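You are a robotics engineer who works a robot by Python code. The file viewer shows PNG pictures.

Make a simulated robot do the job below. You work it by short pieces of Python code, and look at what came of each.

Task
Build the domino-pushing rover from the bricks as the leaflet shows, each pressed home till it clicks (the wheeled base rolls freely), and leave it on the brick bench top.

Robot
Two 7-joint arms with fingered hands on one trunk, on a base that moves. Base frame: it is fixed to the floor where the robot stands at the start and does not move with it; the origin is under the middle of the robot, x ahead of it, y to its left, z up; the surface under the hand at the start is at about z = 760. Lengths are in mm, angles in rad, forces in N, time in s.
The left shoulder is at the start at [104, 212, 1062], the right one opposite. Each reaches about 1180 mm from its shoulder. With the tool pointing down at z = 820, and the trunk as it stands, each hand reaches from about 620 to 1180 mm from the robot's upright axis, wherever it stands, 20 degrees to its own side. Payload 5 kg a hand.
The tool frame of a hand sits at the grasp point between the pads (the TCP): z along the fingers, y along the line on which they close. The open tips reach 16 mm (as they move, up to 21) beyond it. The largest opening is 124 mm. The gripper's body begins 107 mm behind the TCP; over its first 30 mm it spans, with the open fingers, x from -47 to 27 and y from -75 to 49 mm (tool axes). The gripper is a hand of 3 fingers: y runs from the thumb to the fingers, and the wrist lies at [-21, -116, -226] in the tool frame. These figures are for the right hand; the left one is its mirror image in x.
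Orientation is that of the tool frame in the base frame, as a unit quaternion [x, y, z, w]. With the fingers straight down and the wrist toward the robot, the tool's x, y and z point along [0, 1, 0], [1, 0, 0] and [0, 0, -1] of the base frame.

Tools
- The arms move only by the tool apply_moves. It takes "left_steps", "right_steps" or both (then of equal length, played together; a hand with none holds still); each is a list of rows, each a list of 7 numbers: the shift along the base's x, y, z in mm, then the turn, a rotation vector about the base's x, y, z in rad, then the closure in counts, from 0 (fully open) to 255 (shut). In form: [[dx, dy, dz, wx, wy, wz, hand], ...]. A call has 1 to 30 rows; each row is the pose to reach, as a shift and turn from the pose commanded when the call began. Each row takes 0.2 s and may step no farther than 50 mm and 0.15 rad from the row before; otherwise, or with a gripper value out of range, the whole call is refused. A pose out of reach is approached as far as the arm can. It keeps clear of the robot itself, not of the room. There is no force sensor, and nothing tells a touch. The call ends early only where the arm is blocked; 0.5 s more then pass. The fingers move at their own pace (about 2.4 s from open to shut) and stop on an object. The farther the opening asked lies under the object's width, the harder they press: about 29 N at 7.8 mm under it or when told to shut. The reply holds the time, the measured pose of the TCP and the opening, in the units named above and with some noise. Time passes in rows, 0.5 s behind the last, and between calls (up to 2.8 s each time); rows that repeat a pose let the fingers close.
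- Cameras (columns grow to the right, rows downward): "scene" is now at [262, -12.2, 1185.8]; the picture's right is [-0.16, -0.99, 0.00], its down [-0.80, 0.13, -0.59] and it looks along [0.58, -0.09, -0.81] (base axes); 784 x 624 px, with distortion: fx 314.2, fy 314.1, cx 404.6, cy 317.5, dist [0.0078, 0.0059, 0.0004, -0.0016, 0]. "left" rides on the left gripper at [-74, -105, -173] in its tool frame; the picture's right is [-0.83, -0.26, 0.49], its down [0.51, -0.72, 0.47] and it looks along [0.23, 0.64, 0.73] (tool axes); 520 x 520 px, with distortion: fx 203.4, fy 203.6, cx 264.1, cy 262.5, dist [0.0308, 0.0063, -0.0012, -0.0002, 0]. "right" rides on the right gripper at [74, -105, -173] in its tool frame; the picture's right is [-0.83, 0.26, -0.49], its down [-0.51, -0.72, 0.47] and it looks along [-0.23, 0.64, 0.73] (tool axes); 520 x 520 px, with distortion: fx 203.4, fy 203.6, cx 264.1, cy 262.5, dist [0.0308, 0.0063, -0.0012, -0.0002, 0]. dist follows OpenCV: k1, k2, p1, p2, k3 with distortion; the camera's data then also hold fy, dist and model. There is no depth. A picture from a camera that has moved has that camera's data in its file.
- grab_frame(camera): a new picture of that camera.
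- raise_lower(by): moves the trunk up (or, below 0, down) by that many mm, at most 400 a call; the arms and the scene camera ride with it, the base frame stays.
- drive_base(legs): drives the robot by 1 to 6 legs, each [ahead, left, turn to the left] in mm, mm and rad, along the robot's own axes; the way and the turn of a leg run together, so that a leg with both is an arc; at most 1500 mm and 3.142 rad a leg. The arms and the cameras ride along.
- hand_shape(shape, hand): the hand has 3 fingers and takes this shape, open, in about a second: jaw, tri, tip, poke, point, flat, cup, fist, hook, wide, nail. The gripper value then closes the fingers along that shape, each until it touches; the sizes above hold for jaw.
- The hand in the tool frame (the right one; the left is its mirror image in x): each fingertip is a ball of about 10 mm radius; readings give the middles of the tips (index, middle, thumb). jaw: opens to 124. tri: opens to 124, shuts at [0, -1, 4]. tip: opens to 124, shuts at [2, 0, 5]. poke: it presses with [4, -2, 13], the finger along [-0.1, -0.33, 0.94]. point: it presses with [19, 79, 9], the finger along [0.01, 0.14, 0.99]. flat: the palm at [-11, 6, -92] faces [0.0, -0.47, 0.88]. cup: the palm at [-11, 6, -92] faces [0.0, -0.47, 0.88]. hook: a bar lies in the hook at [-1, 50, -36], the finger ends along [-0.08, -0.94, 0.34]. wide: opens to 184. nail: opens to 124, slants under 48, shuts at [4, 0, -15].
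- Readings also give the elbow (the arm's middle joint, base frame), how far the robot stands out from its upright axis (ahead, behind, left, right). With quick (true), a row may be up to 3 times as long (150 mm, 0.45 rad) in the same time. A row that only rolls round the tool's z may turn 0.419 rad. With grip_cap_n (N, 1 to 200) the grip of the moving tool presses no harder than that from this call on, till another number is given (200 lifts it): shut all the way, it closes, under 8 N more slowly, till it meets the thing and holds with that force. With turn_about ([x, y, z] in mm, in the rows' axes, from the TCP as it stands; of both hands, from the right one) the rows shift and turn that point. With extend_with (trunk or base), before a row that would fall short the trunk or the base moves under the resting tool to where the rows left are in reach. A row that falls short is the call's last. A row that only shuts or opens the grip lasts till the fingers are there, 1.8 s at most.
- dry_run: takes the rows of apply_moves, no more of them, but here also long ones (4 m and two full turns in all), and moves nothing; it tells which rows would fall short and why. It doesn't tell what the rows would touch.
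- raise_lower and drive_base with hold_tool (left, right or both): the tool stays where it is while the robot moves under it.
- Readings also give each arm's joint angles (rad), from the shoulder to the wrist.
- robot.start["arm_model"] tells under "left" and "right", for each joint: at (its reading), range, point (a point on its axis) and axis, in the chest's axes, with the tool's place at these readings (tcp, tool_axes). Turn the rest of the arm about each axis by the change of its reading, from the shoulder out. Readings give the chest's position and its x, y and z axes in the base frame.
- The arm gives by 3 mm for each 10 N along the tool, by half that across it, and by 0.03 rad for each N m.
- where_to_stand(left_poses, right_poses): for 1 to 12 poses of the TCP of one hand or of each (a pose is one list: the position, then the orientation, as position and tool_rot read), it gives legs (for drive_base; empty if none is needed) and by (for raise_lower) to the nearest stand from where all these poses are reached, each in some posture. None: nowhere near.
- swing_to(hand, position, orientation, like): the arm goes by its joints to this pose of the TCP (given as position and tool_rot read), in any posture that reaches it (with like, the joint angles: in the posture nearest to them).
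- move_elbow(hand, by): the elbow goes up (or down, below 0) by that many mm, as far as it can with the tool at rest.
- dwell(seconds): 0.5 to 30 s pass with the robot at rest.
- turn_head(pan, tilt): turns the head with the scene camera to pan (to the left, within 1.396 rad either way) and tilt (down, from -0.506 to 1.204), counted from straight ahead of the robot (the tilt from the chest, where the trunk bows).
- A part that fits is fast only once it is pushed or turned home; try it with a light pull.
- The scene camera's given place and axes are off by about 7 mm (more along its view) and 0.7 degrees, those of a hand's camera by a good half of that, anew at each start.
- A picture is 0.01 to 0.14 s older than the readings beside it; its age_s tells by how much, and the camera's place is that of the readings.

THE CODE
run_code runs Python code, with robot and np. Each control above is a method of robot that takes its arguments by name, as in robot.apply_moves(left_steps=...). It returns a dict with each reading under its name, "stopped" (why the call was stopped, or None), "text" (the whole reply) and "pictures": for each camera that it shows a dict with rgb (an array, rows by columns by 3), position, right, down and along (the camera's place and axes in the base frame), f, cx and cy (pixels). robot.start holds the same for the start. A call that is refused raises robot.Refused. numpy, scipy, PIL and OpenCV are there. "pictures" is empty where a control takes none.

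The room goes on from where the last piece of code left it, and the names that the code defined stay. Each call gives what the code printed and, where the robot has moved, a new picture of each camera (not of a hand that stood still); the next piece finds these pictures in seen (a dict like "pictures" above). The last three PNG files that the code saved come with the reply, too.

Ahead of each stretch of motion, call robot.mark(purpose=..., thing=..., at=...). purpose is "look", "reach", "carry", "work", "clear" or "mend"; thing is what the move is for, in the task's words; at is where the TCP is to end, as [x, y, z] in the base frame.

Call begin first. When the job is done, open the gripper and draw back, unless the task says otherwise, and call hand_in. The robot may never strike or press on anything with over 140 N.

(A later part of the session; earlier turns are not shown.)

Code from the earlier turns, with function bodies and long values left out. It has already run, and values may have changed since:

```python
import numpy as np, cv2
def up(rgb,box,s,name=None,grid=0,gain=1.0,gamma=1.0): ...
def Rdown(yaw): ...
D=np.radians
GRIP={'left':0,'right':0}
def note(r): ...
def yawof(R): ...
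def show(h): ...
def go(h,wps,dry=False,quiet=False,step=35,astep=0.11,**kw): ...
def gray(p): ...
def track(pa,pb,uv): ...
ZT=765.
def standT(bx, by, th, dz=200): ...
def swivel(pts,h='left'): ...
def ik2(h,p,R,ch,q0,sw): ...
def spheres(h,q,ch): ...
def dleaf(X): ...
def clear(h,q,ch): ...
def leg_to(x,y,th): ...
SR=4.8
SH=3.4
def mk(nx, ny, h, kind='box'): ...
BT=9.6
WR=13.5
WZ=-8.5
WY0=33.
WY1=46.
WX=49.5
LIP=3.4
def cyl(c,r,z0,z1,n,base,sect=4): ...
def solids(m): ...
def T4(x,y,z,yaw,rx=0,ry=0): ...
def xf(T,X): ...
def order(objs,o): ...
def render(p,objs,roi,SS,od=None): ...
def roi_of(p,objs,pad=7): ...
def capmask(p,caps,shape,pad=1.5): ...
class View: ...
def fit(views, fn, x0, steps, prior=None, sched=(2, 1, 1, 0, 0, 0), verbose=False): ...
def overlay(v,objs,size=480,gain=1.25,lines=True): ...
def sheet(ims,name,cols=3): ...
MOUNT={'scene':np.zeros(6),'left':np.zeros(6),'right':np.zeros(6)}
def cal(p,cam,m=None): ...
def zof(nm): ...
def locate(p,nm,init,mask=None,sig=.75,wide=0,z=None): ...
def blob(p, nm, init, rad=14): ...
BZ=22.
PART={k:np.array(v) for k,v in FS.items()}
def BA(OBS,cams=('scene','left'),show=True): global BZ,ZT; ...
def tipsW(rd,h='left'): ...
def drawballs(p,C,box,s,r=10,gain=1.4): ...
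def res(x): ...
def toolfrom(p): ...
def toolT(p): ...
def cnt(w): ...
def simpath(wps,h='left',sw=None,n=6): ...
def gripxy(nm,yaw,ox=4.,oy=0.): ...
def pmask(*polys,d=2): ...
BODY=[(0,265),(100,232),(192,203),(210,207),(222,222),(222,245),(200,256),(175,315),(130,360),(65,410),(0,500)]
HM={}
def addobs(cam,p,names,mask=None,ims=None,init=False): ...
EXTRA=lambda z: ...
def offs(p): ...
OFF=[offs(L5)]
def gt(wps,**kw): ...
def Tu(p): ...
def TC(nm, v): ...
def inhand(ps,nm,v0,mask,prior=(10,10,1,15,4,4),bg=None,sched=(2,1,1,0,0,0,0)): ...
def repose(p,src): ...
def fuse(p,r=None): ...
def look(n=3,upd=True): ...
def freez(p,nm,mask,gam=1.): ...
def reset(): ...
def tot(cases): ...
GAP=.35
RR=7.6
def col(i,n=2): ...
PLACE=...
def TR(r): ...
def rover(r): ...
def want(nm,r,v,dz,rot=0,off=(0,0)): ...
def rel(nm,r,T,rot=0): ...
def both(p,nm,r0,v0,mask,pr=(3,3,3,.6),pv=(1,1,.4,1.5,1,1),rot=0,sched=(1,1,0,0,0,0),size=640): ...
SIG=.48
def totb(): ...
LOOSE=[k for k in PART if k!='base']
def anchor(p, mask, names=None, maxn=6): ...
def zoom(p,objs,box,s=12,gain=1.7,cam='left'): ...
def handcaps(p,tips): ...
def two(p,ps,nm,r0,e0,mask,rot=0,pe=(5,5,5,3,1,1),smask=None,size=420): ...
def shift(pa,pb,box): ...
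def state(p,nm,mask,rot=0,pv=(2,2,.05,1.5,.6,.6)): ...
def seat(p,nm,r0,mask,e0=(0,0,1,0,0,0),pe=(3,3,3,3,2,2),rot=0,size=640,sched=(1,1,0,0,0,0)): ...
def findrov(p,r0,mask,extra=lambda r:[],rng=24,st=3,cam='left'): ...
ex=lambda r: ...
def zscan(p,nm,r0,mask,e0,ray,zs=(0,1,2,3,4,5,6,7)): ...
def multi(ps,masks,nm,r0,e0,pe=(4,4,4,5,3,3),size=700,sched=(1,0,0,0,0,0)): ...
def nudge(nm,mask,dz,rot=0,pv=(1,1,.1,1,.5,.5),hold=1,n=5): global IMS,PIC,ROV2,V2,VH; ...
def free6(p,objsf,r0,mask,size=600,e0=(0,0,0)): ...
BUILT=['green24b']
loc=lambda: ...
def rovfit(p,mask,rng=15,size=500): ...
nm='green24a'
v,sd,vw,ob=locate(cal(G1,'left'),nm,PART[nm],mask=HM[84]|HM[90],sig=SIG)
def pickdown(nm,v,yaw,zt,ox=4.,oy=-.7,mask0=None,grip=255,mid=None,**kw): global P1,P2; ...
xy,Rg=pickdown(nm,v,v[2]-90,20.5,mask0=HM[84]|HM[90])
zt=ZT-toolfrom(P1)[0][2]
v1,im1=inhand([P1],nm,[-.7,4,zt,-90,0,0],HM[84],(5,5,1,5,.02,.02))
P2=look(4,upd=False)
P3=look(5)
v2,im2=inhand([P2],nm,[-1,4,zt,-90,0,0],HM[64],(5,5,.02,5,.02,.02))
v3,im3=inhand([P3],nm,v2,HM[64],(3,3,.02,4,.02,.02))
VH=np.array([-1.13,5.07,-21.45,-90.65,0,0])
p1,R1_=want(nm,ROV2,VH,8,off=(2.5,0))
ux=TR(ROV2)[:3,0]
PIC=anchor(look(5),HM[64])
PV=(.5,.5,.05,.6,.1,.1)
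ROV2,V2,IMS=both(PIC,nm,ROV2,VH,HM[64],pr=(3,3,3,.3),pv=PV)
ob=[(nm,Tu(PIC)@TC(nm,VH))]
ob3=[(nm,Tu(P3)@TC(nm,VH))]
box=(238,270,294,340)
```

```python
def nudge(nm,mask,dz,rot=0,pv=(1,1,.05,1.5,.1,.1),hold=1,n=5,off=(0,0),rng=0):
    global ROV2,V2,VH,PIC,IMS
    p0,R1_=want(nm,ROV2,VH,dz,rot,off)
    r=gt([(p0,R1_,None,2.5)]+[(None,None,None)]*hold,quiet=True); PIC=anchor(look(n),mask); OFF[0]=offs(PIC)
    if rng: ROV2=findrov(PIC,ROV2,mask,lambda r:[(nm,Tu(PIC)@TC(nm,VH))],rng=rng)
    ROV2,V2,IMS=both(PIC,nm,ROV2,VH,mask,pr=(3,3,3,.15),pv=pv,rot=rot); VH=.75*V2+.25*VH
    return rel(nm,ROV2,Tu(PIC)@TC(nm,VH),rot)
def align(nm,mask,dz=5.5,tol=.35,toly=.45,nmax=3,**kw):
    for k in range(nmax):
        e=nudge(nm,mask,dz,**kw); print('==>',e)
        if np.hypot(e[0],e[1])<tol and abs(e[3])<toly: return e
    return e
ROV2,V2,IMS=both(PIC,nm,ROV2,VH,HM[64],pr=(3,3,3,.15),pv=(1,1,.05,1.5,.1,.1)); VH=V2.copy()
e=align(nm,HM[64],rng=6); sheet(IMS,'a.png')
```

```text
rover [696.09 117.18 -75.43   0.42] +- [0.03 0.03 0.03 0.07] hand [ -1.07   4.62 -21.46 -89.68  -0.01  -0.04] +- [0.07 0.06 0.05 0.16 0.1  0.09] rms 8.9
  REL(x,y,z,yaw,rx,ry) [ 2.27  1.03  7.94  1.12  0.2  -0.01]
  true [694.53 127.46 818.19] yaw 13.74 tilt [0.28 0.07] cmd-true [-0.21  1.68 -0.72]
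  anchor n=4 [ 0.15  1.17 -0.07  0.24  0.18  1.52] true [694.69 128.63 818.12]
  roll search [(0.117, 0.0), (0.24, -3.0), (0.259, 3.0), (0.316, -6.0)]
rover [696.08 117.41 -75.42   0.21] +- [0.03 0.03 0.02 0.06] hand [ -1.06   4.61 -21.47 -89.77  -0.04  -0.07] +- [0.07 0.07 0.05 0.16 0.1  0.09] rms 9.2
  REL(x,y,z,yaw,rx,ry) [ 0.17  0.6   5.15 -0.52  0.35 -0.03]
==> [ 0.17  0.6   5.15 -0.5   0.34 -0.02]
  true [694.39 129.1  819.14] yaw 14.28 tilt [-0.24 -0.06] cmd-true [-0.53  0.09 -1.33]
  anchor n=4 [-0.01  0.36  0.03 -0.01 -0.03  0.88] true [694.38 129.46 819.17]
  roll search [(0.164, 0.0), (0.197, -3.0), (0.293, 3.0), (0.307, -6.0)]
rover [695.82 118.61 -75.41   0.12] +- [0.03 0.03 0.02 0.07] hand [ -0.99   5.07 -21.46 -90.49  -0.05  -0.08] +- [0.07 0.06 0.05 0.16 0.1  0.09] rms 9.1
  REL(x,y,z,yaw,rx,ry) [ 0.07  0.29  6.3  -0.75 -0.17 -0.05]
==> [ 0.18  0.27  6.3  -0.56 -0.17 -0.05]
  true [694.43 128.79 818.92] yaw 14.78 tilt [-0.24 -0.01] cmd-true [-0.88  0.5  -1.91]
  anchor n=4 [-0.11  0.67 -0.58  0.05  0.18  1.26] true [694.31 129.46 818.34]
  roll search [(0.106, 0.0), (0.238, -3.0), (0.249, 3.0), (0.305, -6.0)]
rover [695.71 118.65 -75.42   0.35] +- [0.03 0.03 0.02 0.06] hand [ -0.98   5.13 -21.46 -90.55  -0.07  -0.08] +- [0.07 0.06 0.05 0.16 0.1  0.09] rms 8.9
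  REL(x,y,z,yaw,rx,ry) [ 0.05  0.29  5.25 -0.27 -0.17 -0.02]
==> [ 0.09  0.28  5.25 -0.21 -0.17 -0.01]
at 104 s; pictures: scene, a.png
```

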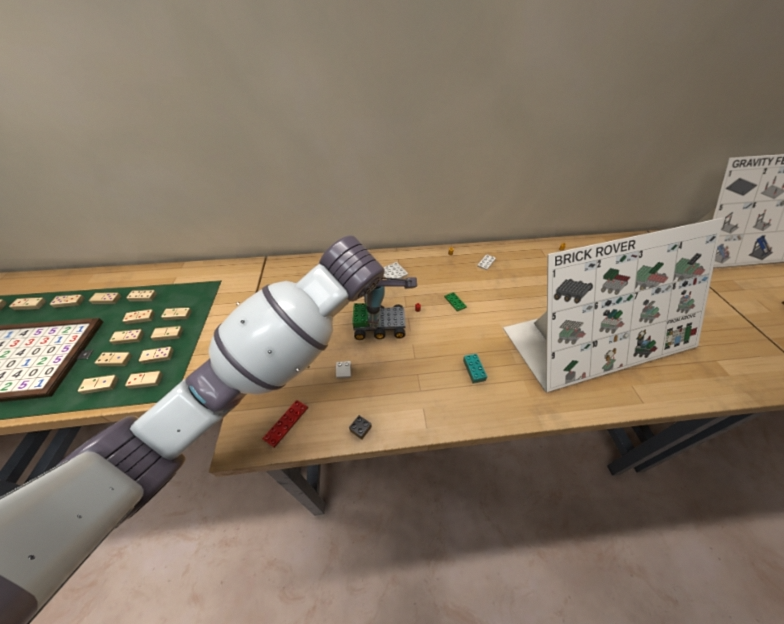

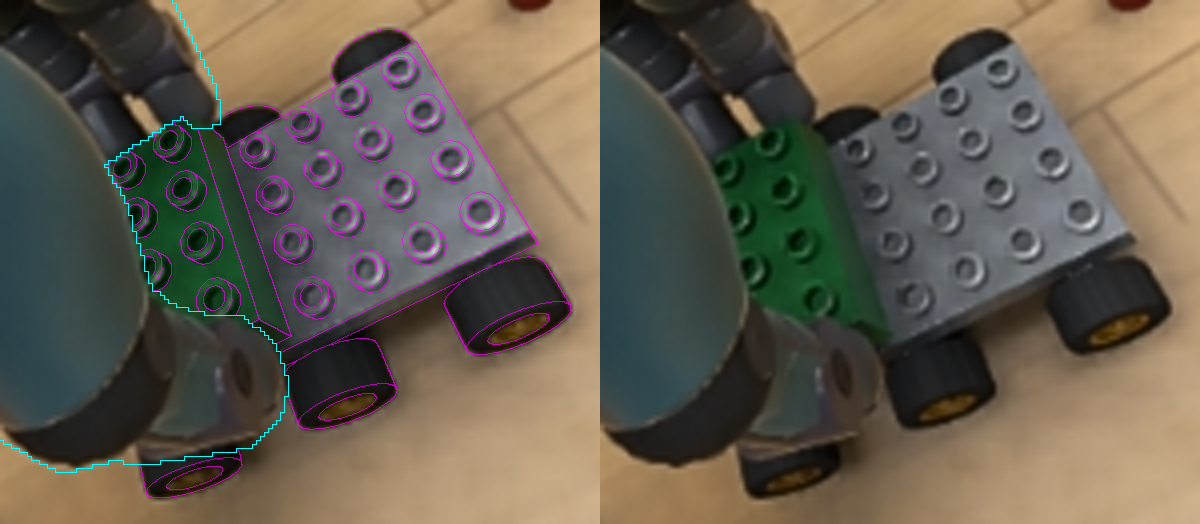

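```python
def push(nm,mask,dzs,rot=0,step=2.5,stop=1.2):
    # dzs: commanded heights of the part over its seat
    global ROV2,V2,IMS,PP,PA,ZS
    out=[]
    for dz in dzs:
        gt([(np.r_[PA[:2],ZS+dz],None,None,step if dz<0 else 1.5)],quiet=True); PP=anchor(look(5,upd=False),mask); out.append(PP)
        ROV2,V2,IMS=both(PP,nm,ROV2,VH,mask,pr=(3,3,3,.15),pv=(2,2,.3 if dz>0 else 1.,2,.5,.5),rot=rot)
        r_,e_,im_=seat(PP,nm,ROV2,mask,e0=(0,0,max(0,rel(nm,ROV2,Tu(PP)@TC(nm,V2),rot)[2]),0,0,0),pe=(.05,.05,4,.3,.3,.3),sched=(0,0,0,0),rot=rot)
        print('   hand over seat height %.2f, force about %.0f N\n'%(toolfrom(PP)[0][2]-ZS,(toolfrom(PP)[0][2]-ZS-dz)/.3))
        if dz<0 and e_[2]<stop and toolfrom(PP)[0][2]-ZS<.5: break
    return out
def ready(nm,rot=0):
    global PA,ZS
    PA=toolfrom(PIC)[0]; ZS=PA[2]-rel(nm,ROV2,Tu(PIC)@TC(nm,VH),rot)[2]
ready(nm); robot.mark(purpose='work',thing='second green 2x4 brick',at=[float(PA[0]),float(PA[1]),float(ZS)])
o=push(nm,HM[64],(1.5,-10))
sheet([np.array(up(q_['rgb'],(235,265,315,350),6,gain=1.6)) for q_ in [PIC]+o],'a.png')
```

```text
true [694.09 128.59 816.56] yaw 14.76 tilt [-0.01  0.08] cmd-true [-0.54  0.69 -3.3 ]
  anchor n=4 [-0.31  0.39 -0.78 -0.01  0.26  1.2 ] true [693.77 128.98 815.78]
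rover [695.57 119.88 -75.45   0.11] +- [0.03 0.03 0.03 0.07] hand [ -1.06   5.03 -21.17 -90.68  -0.1   -0.3 ] +- [0.14 0.12 0.19 0.17 0.31 0.26] rms 9.0
  REL(x,y,z,yaw,rx,ry) [ 1.69 -0.49  3.22 -0.4   0.3  -0.01]
rover [695.59 119.85 -75.47   0.13] SEAT green24a [ 0.15  0.08  1.51  0.06 -0.23  0.84] +- [0.05 0.05 0.14 0.17 0.21 0.23] rms 9.3
   hand over seat height 2.69, force about 4 N

  true [693.49 127.46 814.35] yaw 14.82 tilt [0.19 0.01] cmd-true [  0.06   1.82 -12.59]
  anchor n=4 [ 0.84  0.85  0.21 -0.26 -0.41  1.69] true [694.33 128.32 814.56]
rover [695.56 119.28 -75.45   0.12] +- [0.03 0.03 0.02 0.06] hand [ -1.59   4.99 -19.95 -91.06  -0.09  -0.33] +- [0.16 0.12 0.21 0.18 0.31 0.26] rms 8.8
  REL(x,y,z,yaw,rx,ry) [ 2.   -0.41  3.18 -0.69  0.53 -0.15]
rover [695.58 119.24 -75.47   0.17] SEAT green24a [ 0.15  0.08  1.29  0.14 -0.02  0.9 ] +- [0.05 0.05 0.15 0.18 0.22 0.25] rms 9.2
   hand over seat height 1.46, force about 38 N
at 106 s; pictures: scene, left, a.png
```

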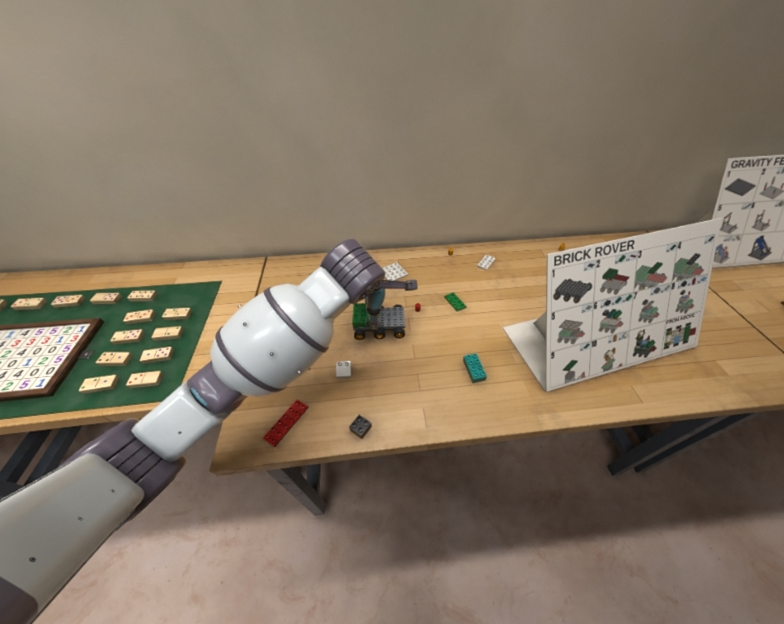

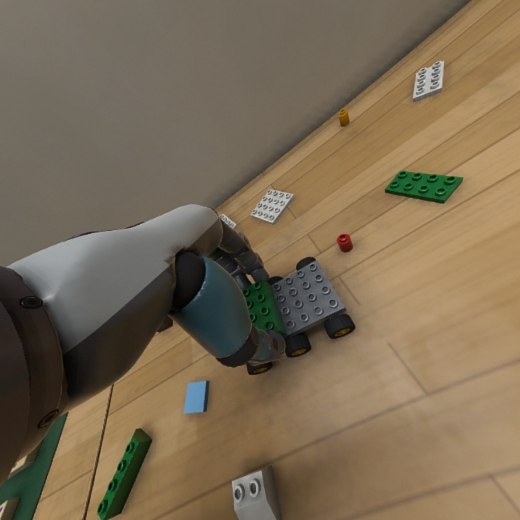

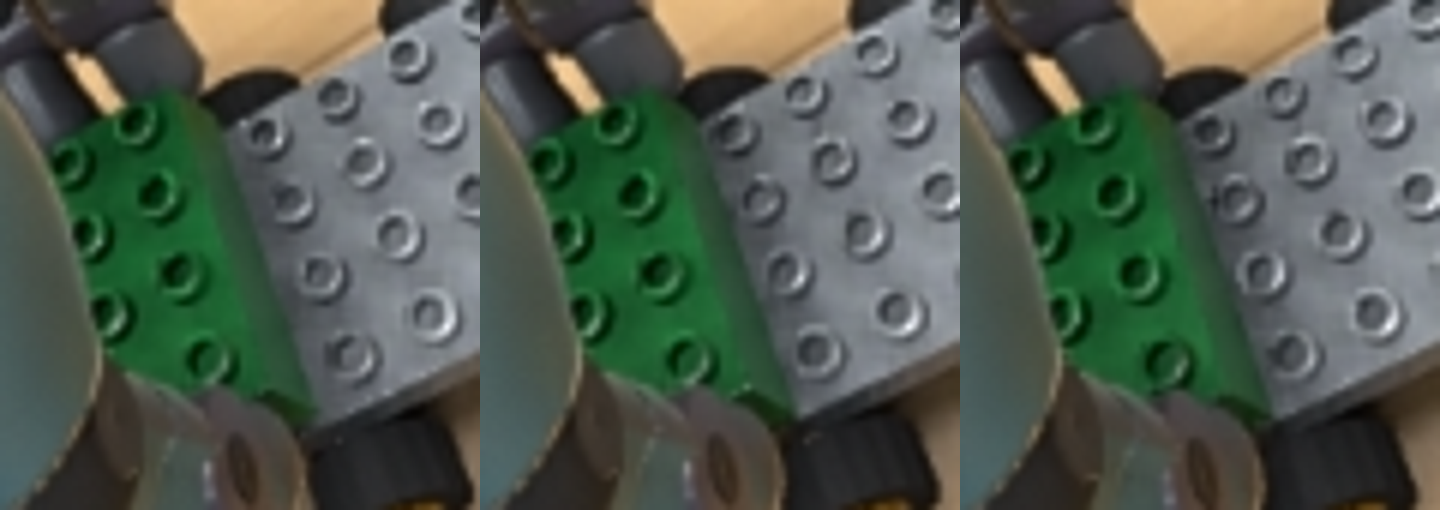

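```python
robot.mark(purpose='mend',thing='second green 2x4 brick',at=[float(PA[0]),float(PA[1]),float(ZS)])
gt([(np.r_[PA[:2],ZS+1],None,None,4),(np.r_[PA[:2],ZS+5.5],None,None,2)],quiet=True); PIC=anchor(look(5),HM[64]); OFF[0]=offs(PIC)
ROV2=findrov(PIC,ROV2,HM[64],lambda r:[(nm,Tu(PIC)@TC(nm,VH))],rng=6)
ROV2,V2,IMS=both(PIC,nm,ROV2,VH,HM[64],pr=(3,3,3,.15),pv=(1,1,.6,1.5,.1,.1)); print(VH)
for b in((251,283,264,304),(254,303,270,328)): print(shift(P3,PIC,b))
```

```text
true [694.75 129.04 818.87] yaw 14.76 tilt [-0.27  0.05] cmd-true [-1.21  0.25 -1.6 ]
  anchor n=4 [-0.8   0.07 -0.17 -0.5  -0.24  1.04] true [693.95 129.11 818.7 ]
  roll search [(0.132, 0.0), (0.219, -3.0), (0.263, 3.0), (0.3, -6.0)]
rover [695.54 119.95 -75.45   0.37] +- [0.03 0.03 0.02 0.07] hand [ -1.6    5.27 -21.04 -91.07  -0.09  -0.08] +- [0.14 0.11 0.22 0.17 0.1  0.09] rms 9.1
  REL(x,y,z,yaw,rx,ry) [ 1.46 -0.94  6.02 -0.79 -0.16 -0.  ]
[ -0.99   5.09 -21.46 -90.49  -0.07  -0.07]
[-0.15  0.21]
[0.01 0.49]
at 107 s; pictures: scene, left
```

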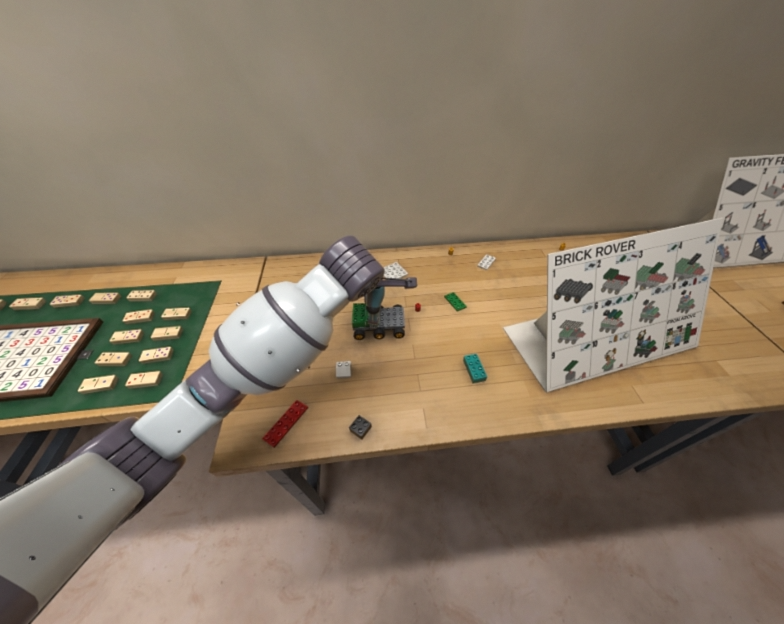

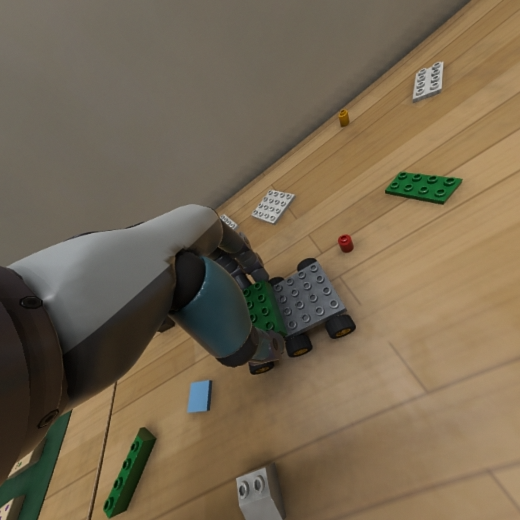

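```python
VH=V2.copy(); VH[2]=-21.1; VH[0]=-1.55; VH[4:]=0
def align(nm,mask,dz=5.2,tol=.35,toly=.5,nmax=3,off=(0,0),**kw):
    for k in range(nmax):
        e=nudge(nm,mask,dz,off=off,**kw); print('==>',e)
        if np.hypot(e[0]-off[0],e[1]-off[1])<tol and abs(e[3])<toly: return e
    return e
e=align(nm,HM[64],dz=5.0,off=(.35,.1),rng=6,nmax=2)
ready(nm); o=push(nm,HM[64],(2.3,))
```

```text
true [695.94 129.11 818.11] yaw 15.77 tilt [0.26 0.13] cmd-true [-1.73  1.54 -1.79]
  anchor n=4 [-0.86  1.05 -0.1  -0.05  0.07  1.41] true [695.07 130.17 818.01]
  roll search [(0.126, 0.0), (0.221, -3.0), (0.259, 3.0), (0.304, -6.0)]
rover [695.44 120.55 -75.46   0.25] +- [0.03 0.03 0.03 0.06] hand [ -1.6    4.94 -21.11 -90.19  -0.01  -0.03] +- [0.07 0.07 0.05 0.16 0.1  0.09] rms 9.1
  REL(x,y,z,yaw,rx,ry) [1.67 0.46 5.36 1.11 0.31 0.04]
==> [1.59 0.46 5.36 0.89 0.3  0.04]
  true [694.56 131.   818.19] yaw 14.93 tilt [-0.06  0.11] cmd-true [-0.98  0.76 -2.23]
  anchor n=4 [-0.43  0.36 -0.44 -0.21 -0.13  0.75] true [694.13 131.35 817.75]
  roll search [(0.148, 0.0), (0.204, -3.0), (0.276, 3.0), (0.3, -6.0)]
rover [695.15 121.51 -75.43   0.31] +- [0.03 0.03 0.03 0.06] hand [ -1.6    4.87 -21.09 -90.06  -0.02  -0.03] +- [0.07 0.07 0.05 0.17 0.1  0.09] rms 9.2
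  REL(x,y,z,yaw,rx,ry) [ 1.33 -0.15  5.06  0.34  0.01  0.08]
==> [ 1.29 -0.15  5.06  0.25  0.    0.09]
  true [694.14 131.13 816.28] yaw 14.94 tilt [-0.07  0.08] cmd-true [-0.56  0.62 -3.09]
  anchor n=4 [-0.12  0.23 -0.51 -0.2  -0.09  0.95] true [694.02 131.37 815.78]
rover [695.02 121.76 -75.44   0.36] +- [0.03 0.03 0.03 0.07] hand [ -1.56   4.77 -20.96 -90.18   0.02  -0.38] +- [0.15 0.12 0.19 0.18 0.31 0.26] rms 9.4
  REL(x,y,z,yaw,rx,ry) [ 1.66 -0.11  3.18  0.25  0.34  0.11]
rover [695.02 121.7  -75.46   0.45] SEAT green24a [ 0.17  0.1   1.76  0.35 -0.34  0.96] +- [0.05 0.05 0.14 0.18 0.22 0.24] rms 9.8
   hand over seat height 3.09, force about 3 N
at 110 s; pictures: scene, left
```

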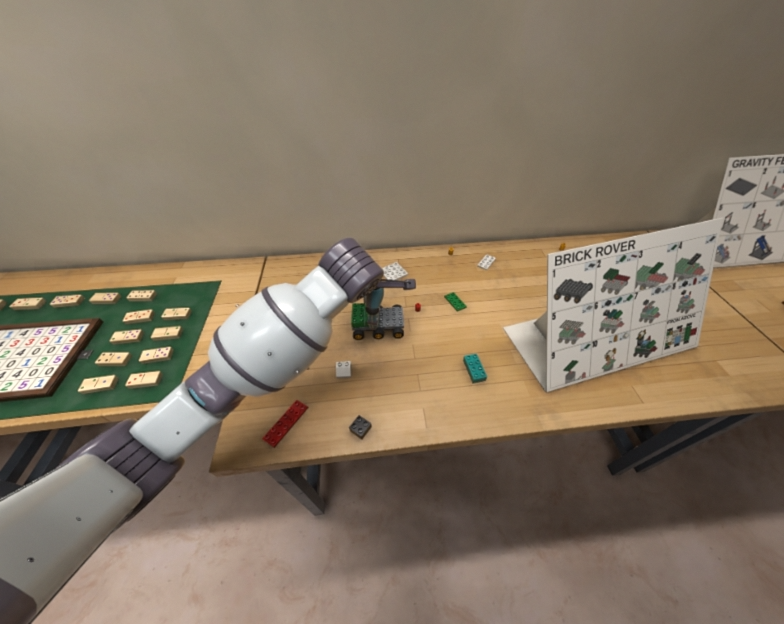

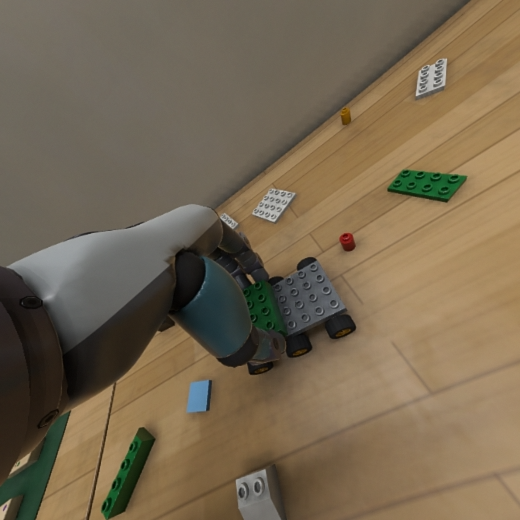

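```python
robot.mark(purpose='mend',thing='second green 2x4 brick',at=[float(PA[0]),float(PA[1]),815.])
gt([(None,None,cnt(82)),(np.r_[PA[:2],843],None,None,12)],quiet=True)
r=note(robot.hand_shape(shape='tip',hand='left')); GRIP['left']=0; show('left')
p=look(5); up(p['rgb'],(170,200,370,410),5,'a.png',grid=20,gain=1.4); T1=p
```

```text
left t 112.6 pos [694.  129.9 841. ] err [ 0.42 -1.86 -0.21] yaw 15.0 rerr(deg) [ 0.15 -0.22  0.02] w 111.7 q [ 0.93  0.54 -0.54  1.97  0.24 -1.64  0.87] elb [263.3, 379.4, 895.9] tips [[-0.8, 70.0, 3.6], [13.9, -4.2, -51.2], [-0.5, -72.1, 1.8]]
  true [694.32 129.69 841.45] yaw 14.94 tilt [-0.06  0.01] cmd-true [-0.74  2.07 -0.25]
at 113 s; pictures: scene, left, a.png
```

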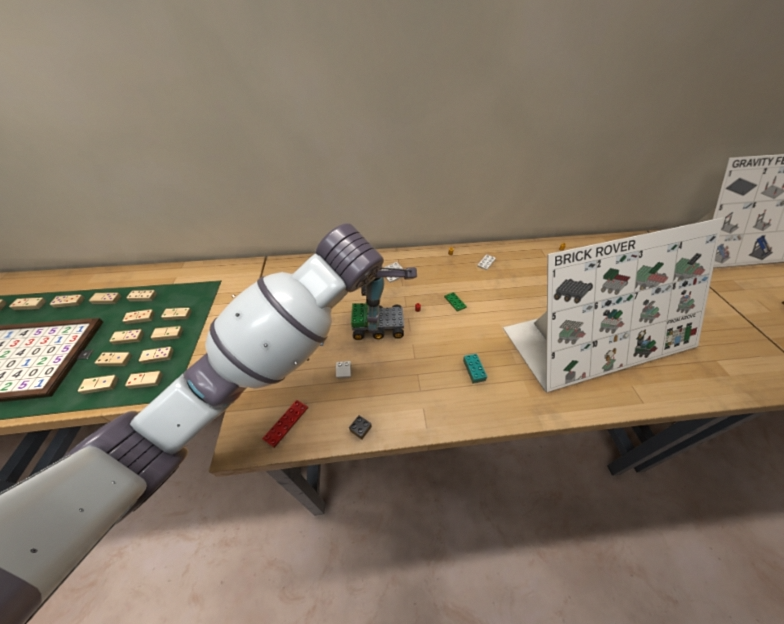

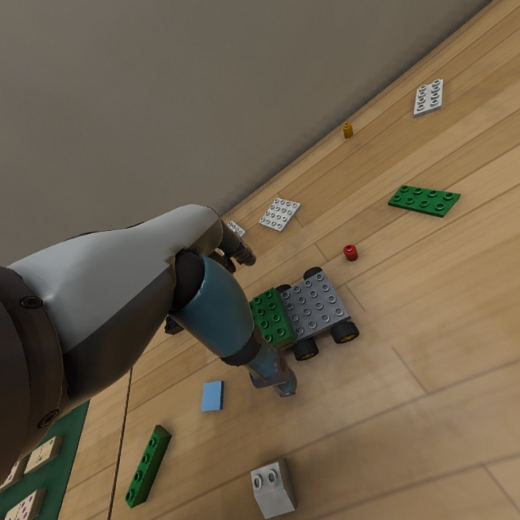

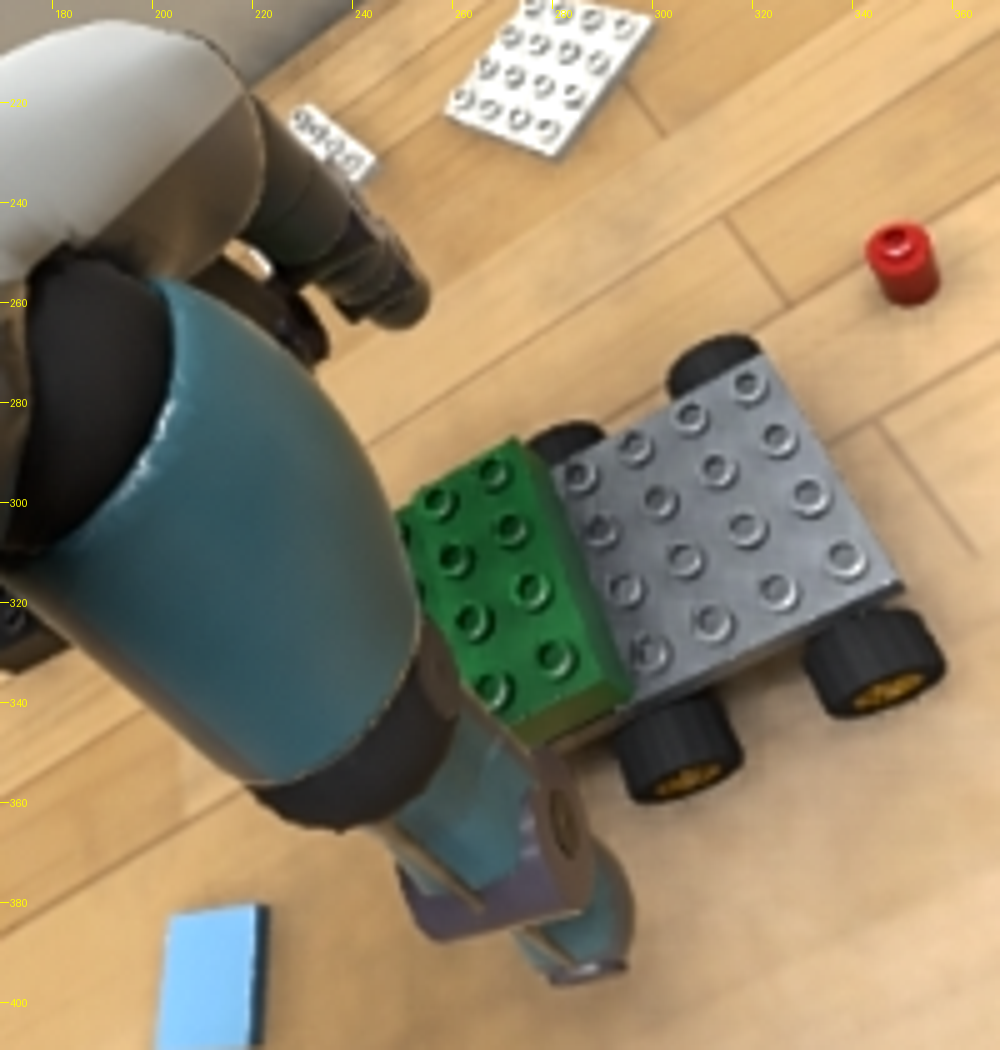

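```python
import inspect,types
G=globals()
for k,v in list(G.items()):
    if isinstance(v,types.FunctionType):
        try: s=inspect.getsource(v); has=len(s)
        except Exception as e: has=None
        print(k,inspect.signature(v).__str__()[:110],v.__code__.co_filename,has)
```

```text
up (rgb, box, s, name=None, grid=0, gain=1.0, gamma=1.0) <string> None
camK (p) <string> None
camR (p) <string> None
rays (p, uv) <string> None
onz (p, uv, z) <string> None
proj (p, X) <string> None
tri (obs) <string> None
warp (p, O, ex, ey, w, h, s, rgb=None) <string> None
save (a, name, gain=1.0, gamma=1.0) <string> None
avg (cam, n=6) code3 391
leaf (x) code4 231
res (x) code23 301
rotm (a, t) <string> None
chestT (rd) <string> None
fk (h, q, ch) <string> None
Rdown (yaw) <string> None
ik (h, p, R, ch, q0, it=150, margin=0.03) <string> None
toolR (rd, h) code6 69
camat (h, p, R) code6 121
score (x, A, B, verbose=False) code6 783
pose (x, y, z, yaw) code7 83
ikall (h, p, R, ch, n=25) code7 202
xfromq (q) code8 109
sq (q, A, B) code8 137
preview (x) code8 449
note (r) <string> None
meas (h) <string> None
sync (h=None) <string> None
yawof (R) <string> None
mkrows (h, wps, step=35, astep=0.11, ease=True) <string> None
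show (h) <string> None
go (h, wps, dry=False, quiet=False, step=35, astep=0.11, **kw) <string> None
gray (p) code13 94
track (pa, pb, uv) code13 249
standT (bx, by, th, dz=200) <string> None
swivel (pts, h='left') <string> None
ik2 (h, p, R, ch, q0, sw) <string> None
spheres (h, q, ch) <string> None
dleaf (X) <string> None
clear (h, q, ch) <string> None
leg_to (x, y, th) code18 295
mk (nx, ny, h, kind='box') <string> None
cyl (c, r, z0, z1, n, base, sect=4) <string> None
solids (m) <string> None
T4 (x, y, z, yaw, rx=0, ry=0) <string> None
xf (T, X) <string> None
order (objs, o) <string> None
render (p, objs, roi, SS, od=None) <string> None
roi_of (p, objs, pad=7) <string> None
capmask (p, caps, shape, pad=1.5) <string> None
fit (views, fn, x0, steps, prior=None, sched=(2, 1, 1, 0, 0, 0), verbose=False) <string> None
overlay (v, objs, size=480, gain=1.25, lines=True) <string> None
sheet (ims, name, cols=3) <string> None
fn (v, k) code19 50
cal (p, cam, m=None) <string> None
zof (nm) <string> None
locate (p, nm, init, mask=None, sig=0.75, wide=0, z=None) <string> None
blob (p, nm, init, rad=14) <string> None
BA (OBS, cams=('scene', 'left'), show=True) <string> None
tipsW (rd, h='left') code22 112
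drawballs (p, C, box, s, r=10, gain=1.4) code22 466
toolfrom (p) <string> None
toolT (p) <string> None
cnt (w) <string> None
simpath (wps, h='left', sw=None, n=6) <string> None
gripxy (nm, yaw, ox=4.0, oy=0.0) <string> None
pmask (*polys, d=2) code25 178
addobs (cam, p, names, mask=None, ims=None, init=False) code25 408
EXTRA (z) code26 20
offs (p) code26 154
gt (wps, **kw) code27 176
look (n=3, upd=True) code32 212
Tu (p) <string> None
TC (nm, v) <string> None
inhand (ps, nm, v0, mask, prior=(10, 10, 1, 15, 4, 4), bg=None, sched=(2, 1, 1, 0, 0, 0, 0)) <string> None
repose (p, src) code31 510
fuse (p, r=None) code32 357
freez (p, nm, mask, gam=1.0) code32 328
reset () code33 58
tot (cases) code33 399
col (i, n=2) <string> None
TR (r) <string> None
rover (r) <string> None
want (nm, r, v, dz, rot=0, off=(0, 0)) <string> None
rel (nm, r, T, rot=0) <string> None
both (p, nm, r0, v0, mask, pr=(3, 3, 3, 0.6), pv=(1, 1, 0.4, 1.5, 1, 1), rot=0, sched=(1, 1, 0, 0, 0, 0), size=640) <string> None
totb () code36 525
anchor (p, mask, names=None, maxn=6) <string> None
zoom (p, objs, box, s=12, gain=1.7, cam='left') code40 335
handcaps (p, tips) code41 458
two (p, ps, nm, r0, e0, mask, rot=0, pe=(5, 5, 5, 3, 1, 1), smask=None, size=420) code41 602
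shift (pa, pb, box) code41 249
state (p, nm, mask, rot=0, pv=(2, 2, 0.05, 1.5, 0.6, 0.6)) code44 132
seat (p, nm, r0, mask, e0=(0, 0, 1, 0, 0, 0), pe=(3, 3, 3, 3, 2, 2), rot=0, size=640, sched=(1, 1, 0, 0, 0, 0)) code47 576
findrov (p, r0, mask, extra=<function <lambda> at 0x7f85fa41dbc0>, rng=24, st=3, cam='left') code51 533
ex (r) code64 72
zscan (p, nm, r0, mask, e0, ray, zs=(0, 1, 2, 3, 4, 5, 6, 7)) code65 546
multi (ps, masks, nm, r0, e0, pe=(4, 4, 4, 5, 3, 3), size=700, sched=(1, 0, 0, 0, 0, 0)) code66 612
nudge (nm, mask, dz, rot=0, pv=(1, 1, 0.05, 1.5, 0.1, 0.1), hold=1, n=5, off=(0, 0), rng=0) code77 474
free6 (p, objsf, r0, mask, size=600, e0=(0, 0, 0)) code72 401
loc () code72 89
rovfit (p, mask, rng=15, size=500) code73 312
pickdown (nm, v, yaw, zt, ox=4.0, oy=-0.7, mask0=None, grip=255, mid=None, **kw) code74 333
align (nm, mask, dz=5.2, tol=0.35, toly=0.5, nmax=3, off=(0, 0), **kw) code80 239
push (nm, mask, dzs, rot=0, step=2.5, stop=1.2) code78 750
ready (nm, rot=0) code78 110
at 113 s; pictures: none, as the robot has not moved
```

```python
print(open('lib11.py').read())
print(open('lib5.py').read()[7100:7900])
print(dict(SH=SH,SR=SR,SI=SI,DH=DH,GAP=GAP,BT=BT,WR=WR,WZ=WZ,WY0=WY0,WY1=WY1,WX=WX,BZ=BZ,ZT=ZT,SIG=SIG,LIP=LIP,RR=RR))
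print(PLACE); print(PART); print(LOOSE,BUILT,ROV2,VH,OFF,MOUNT,BODY)
show('left')
up(T1['rgb'],(0,0,520,520),2,'a.png',grid=20,gain=1.3)
```

```text
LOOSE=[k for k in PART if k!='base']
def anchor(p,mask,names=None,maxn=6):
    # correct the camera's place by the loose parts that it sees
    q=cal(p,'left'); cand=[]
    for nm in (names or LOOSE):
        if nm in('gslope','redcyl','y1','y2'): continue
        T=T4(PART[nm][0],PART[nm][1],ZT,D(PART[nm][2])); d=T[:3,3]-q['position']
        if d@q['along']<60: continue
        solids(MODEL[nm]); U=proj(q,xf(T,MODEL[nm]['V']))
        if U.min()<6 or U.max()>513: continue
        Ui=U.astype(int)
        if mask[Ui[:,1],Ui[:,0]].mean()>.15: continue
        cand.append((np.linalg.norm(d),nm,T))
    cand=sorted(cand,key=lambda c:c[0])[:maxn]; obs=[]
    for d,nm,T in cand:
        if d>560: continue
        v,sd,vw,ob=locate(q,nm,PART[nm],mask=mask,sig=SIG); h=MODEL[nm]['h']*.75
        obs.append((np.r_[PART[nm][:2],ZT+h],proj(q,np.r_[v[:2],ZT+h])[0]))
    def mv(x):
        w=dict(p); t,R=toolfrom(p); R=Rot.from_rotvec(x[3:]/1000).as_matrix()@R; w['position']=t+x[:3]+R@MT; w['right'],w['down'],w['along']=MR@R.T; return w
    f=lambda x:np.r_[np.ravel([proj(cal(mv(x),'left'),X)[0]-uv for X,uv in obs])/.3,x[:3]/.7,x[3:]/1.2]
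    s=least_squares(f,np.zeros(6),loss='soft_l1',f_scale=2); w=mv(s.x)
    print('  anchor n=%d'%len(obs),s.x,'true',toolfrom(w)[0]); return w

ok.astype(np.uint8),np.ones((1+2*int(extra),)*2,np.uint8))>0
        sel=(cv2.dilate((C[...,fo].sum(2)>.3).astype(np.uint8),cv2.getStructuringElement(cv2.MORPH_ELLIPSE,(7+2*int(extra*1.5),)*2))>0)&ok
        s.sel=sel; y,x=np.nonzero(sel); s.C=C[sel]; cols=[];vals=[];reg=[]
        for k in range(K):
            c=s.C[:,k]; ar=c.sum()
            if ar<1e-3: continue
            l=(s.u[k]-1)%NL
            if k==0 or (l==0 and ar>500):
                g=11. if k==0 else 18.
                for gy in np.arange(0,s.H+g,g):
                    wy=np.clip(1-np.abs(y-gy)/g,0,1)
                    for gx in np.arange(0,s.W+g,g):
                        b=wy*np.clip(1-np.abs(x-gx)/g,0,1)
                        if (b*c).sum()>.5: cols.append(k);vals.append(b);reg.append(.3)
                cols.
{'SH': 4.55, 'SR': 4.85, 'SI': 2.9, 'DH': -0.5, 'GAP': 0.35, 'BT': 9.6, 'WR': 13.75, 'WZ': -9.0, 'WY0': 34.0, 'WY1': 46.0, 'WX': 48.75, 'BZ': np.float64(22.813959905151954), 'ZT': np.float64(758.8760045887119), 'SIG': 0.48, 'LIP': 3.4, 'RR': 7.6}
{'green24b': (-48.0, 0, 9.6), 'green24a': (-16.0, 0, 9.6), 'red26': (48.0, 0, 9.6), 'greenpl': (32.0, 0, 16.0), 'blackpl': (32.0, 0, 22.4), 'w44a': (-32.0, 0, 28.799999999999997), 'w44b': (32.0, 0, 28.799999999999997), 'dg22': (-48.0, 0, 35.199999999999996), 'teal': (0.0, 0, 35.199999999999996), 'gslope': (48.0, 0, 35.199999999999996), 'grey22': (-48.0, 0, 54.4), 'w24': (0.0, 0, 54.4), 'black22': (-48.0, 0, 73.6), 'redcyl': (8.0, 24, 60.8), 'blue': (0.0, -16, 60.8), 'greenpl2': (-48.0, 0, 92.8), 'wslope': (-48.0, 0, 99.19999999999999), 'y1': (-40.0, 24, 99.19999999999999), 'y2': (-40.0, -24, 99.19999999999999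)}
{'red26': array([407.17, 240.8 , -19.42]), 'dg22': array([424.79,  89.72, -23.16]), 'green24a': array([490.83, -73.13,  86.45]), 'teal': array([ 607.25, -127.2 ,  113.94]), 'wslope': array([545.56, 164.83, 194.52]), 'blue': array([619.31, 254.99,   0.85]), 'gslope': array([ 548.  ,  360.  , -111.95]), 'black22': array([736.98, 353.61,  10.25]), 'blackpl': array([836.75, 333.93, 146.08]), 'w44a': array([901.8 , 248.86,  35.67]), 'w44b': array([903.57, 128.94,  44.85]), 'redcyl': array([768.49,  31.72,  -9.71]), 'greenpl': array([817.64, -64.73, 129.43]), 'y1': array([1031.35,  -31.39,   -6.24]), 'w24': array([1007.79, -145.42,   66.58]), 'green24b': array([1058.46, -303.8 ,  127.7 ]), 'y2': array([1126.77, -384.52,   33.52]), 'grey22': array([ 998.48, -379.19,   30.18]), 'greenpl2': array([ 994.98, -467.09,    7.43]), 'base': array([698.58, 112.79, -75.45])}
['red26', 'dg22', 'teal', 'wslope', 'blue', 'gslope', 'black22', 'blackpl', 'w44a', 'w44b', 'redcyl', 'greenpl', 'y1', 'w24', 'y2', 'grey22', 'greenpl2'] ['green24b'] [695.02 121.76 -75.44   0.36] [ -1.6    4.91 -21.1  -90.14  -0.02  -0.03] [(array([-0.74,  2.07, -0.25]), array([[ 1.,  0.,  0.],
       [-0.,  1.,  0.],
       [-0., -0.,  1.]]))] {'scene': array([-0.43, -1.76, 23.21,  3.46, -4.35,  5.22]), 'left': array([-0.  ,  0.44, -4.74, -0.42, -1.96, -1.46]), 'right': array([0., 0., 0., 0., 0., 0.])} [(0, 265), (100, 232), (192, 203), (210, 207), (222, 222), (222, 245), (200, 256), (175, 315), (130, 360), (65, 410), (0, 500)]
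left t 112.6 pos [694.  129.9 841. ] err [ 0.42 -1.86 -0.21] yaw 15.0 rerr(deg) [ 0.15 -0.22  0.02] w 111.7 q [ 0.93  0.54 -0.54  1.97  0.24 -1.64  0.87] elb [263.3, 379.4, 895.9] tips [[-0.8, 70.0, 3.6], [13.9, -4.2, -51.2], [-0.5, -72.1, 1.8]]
at 113 s; pictures: a.png
```

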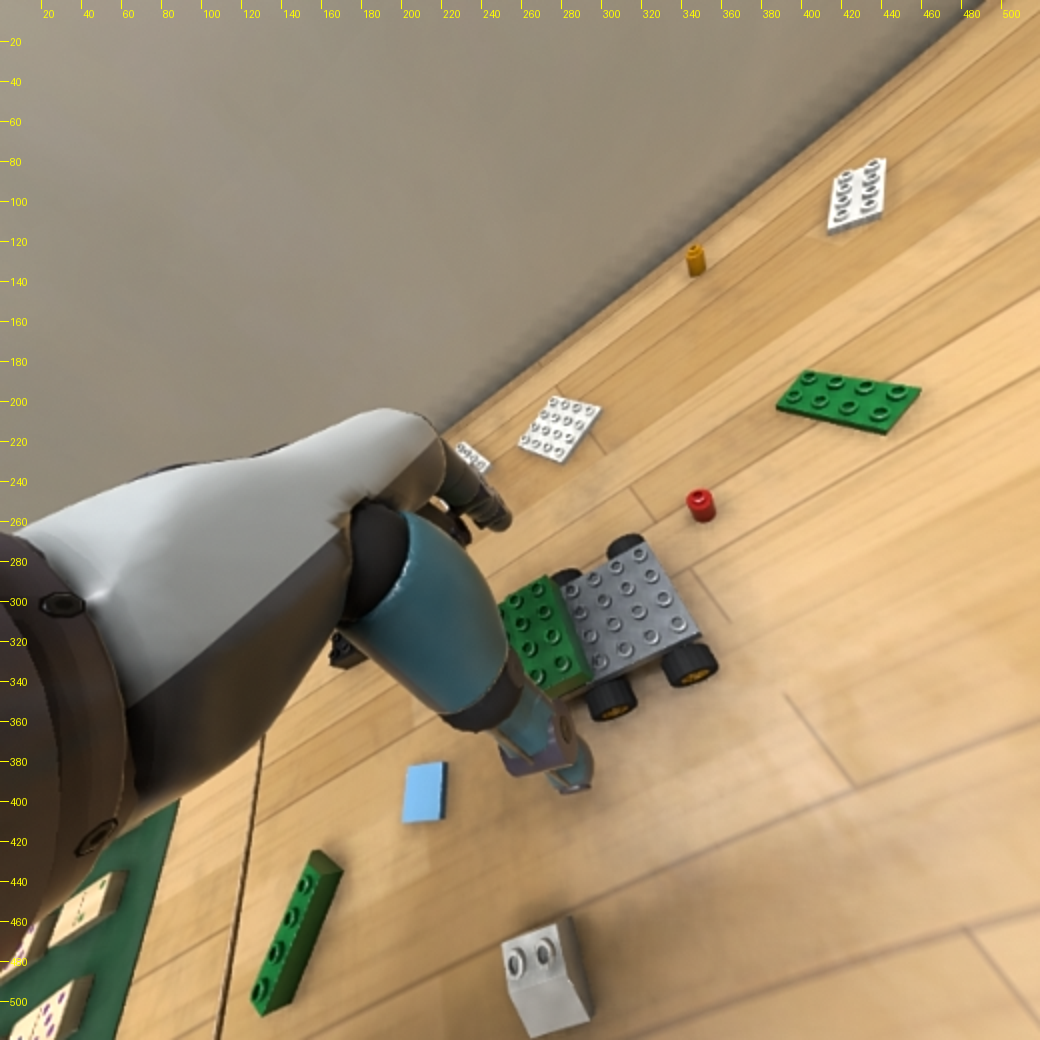

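```python
TM={}
TM[124]=pmask(BODY,[(170,250),(205,254),(232,275),(253,320),(262,338),(284,352),(297,380),(295,395),(280,397),(255,388),(244,366),(220,360),(170,315)],[(215,222),(232,232),(250,246),(257,260),(252,266),(236,264),(232,275),(205,254)])
T1a=anchor(T1,TM[124]); OFF[0]=offs(T1a)
r_,e_,ims=seat(T1a,nm,ROV2,TM[124],e0=(1.6,0,3.76,.3,0,0),pe=(3,3,.05,3,.1,.1))
sheet(ims,'a.png',2); ROV2=r_; E0=e_
```

```text
anchor n=4 [-0.21  0.89 -0.16  0.18  0.11  1.21] true [694.11 130.58 841.29]
rover [695.   121.76 -75.42   0.27] SEAT green24a [ 2.02 -0.65  3.75  0.2  -0.08  0.01] +- [0.07 0.07 0.05 0.14 0.09 0.1 ] rms 9.2
at 113 s; pictures: a.png
```

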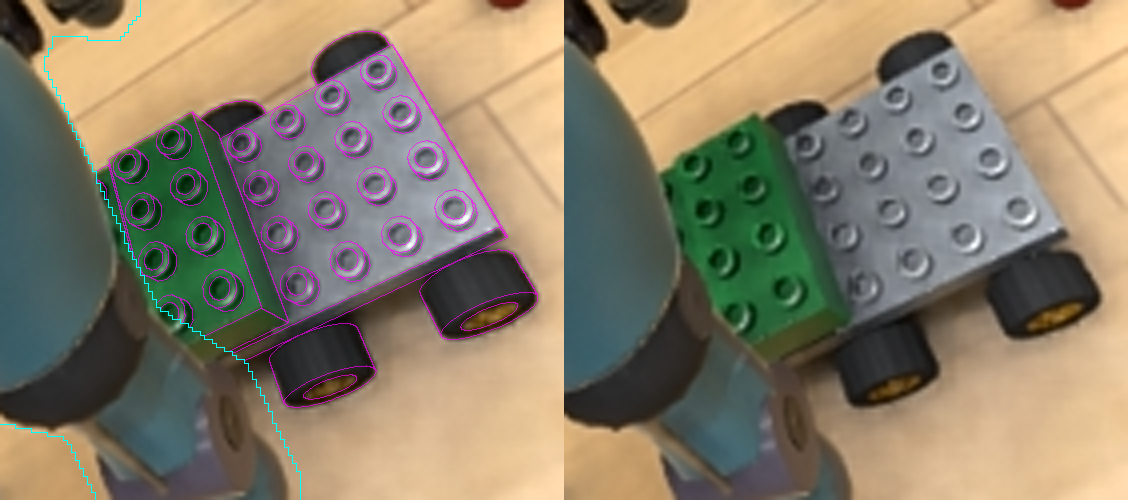

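```python
Tb=TR(ROV2)@T4(*PLACE[nm],0)@TC(nm,E0); print(Tb[:3,3])
yaw=ROV2[2]+E0[3]+90; R=Rdown(D(yaw)); xy=Tb[:2,3]-(R@np.array([-1.2,-.7,0]))[:2]; z=Tb[2,3]+20.5
robot.mark(purpose='mend',thing='second green 2x4 brick',at=[float(xy[0]),float(xy[1]),float(z)])
r=gt([(np.r_[xy,z+10],R,cnt(92),10),(np.r_[xy,z],None,cnt(80),5)])
P1=look(4,upd=False)
up(P1['rgb'],(150,180,400,430),4,'a.png',grid=10,gain=1.3)
```

```text
[690.84 135.13 795.31]
left t 114.0 pos [689.1 137.6 816.9] err [-1.58 -0.04  1.17] yaw 15.0 rerr(deg) [ 0.17 -0.16  0.24] w 79.3 q [ 0.9   0.56 -0.55  1.96  0.23 -1.59  0.88] elb [247.9, 384.7, 894.4] tips [[0.0, 47.8, 5.1], [12.8, -3.7, -57.8], [0.1, -48.7, 4.2]]
  true [689.77 137.19 816.92] yaw 14.92 tilt [-0.06  0.05] cmd-true [ 0.91  0.46 -1.19]
at 114 s; pictures: scene, left, a.png
```

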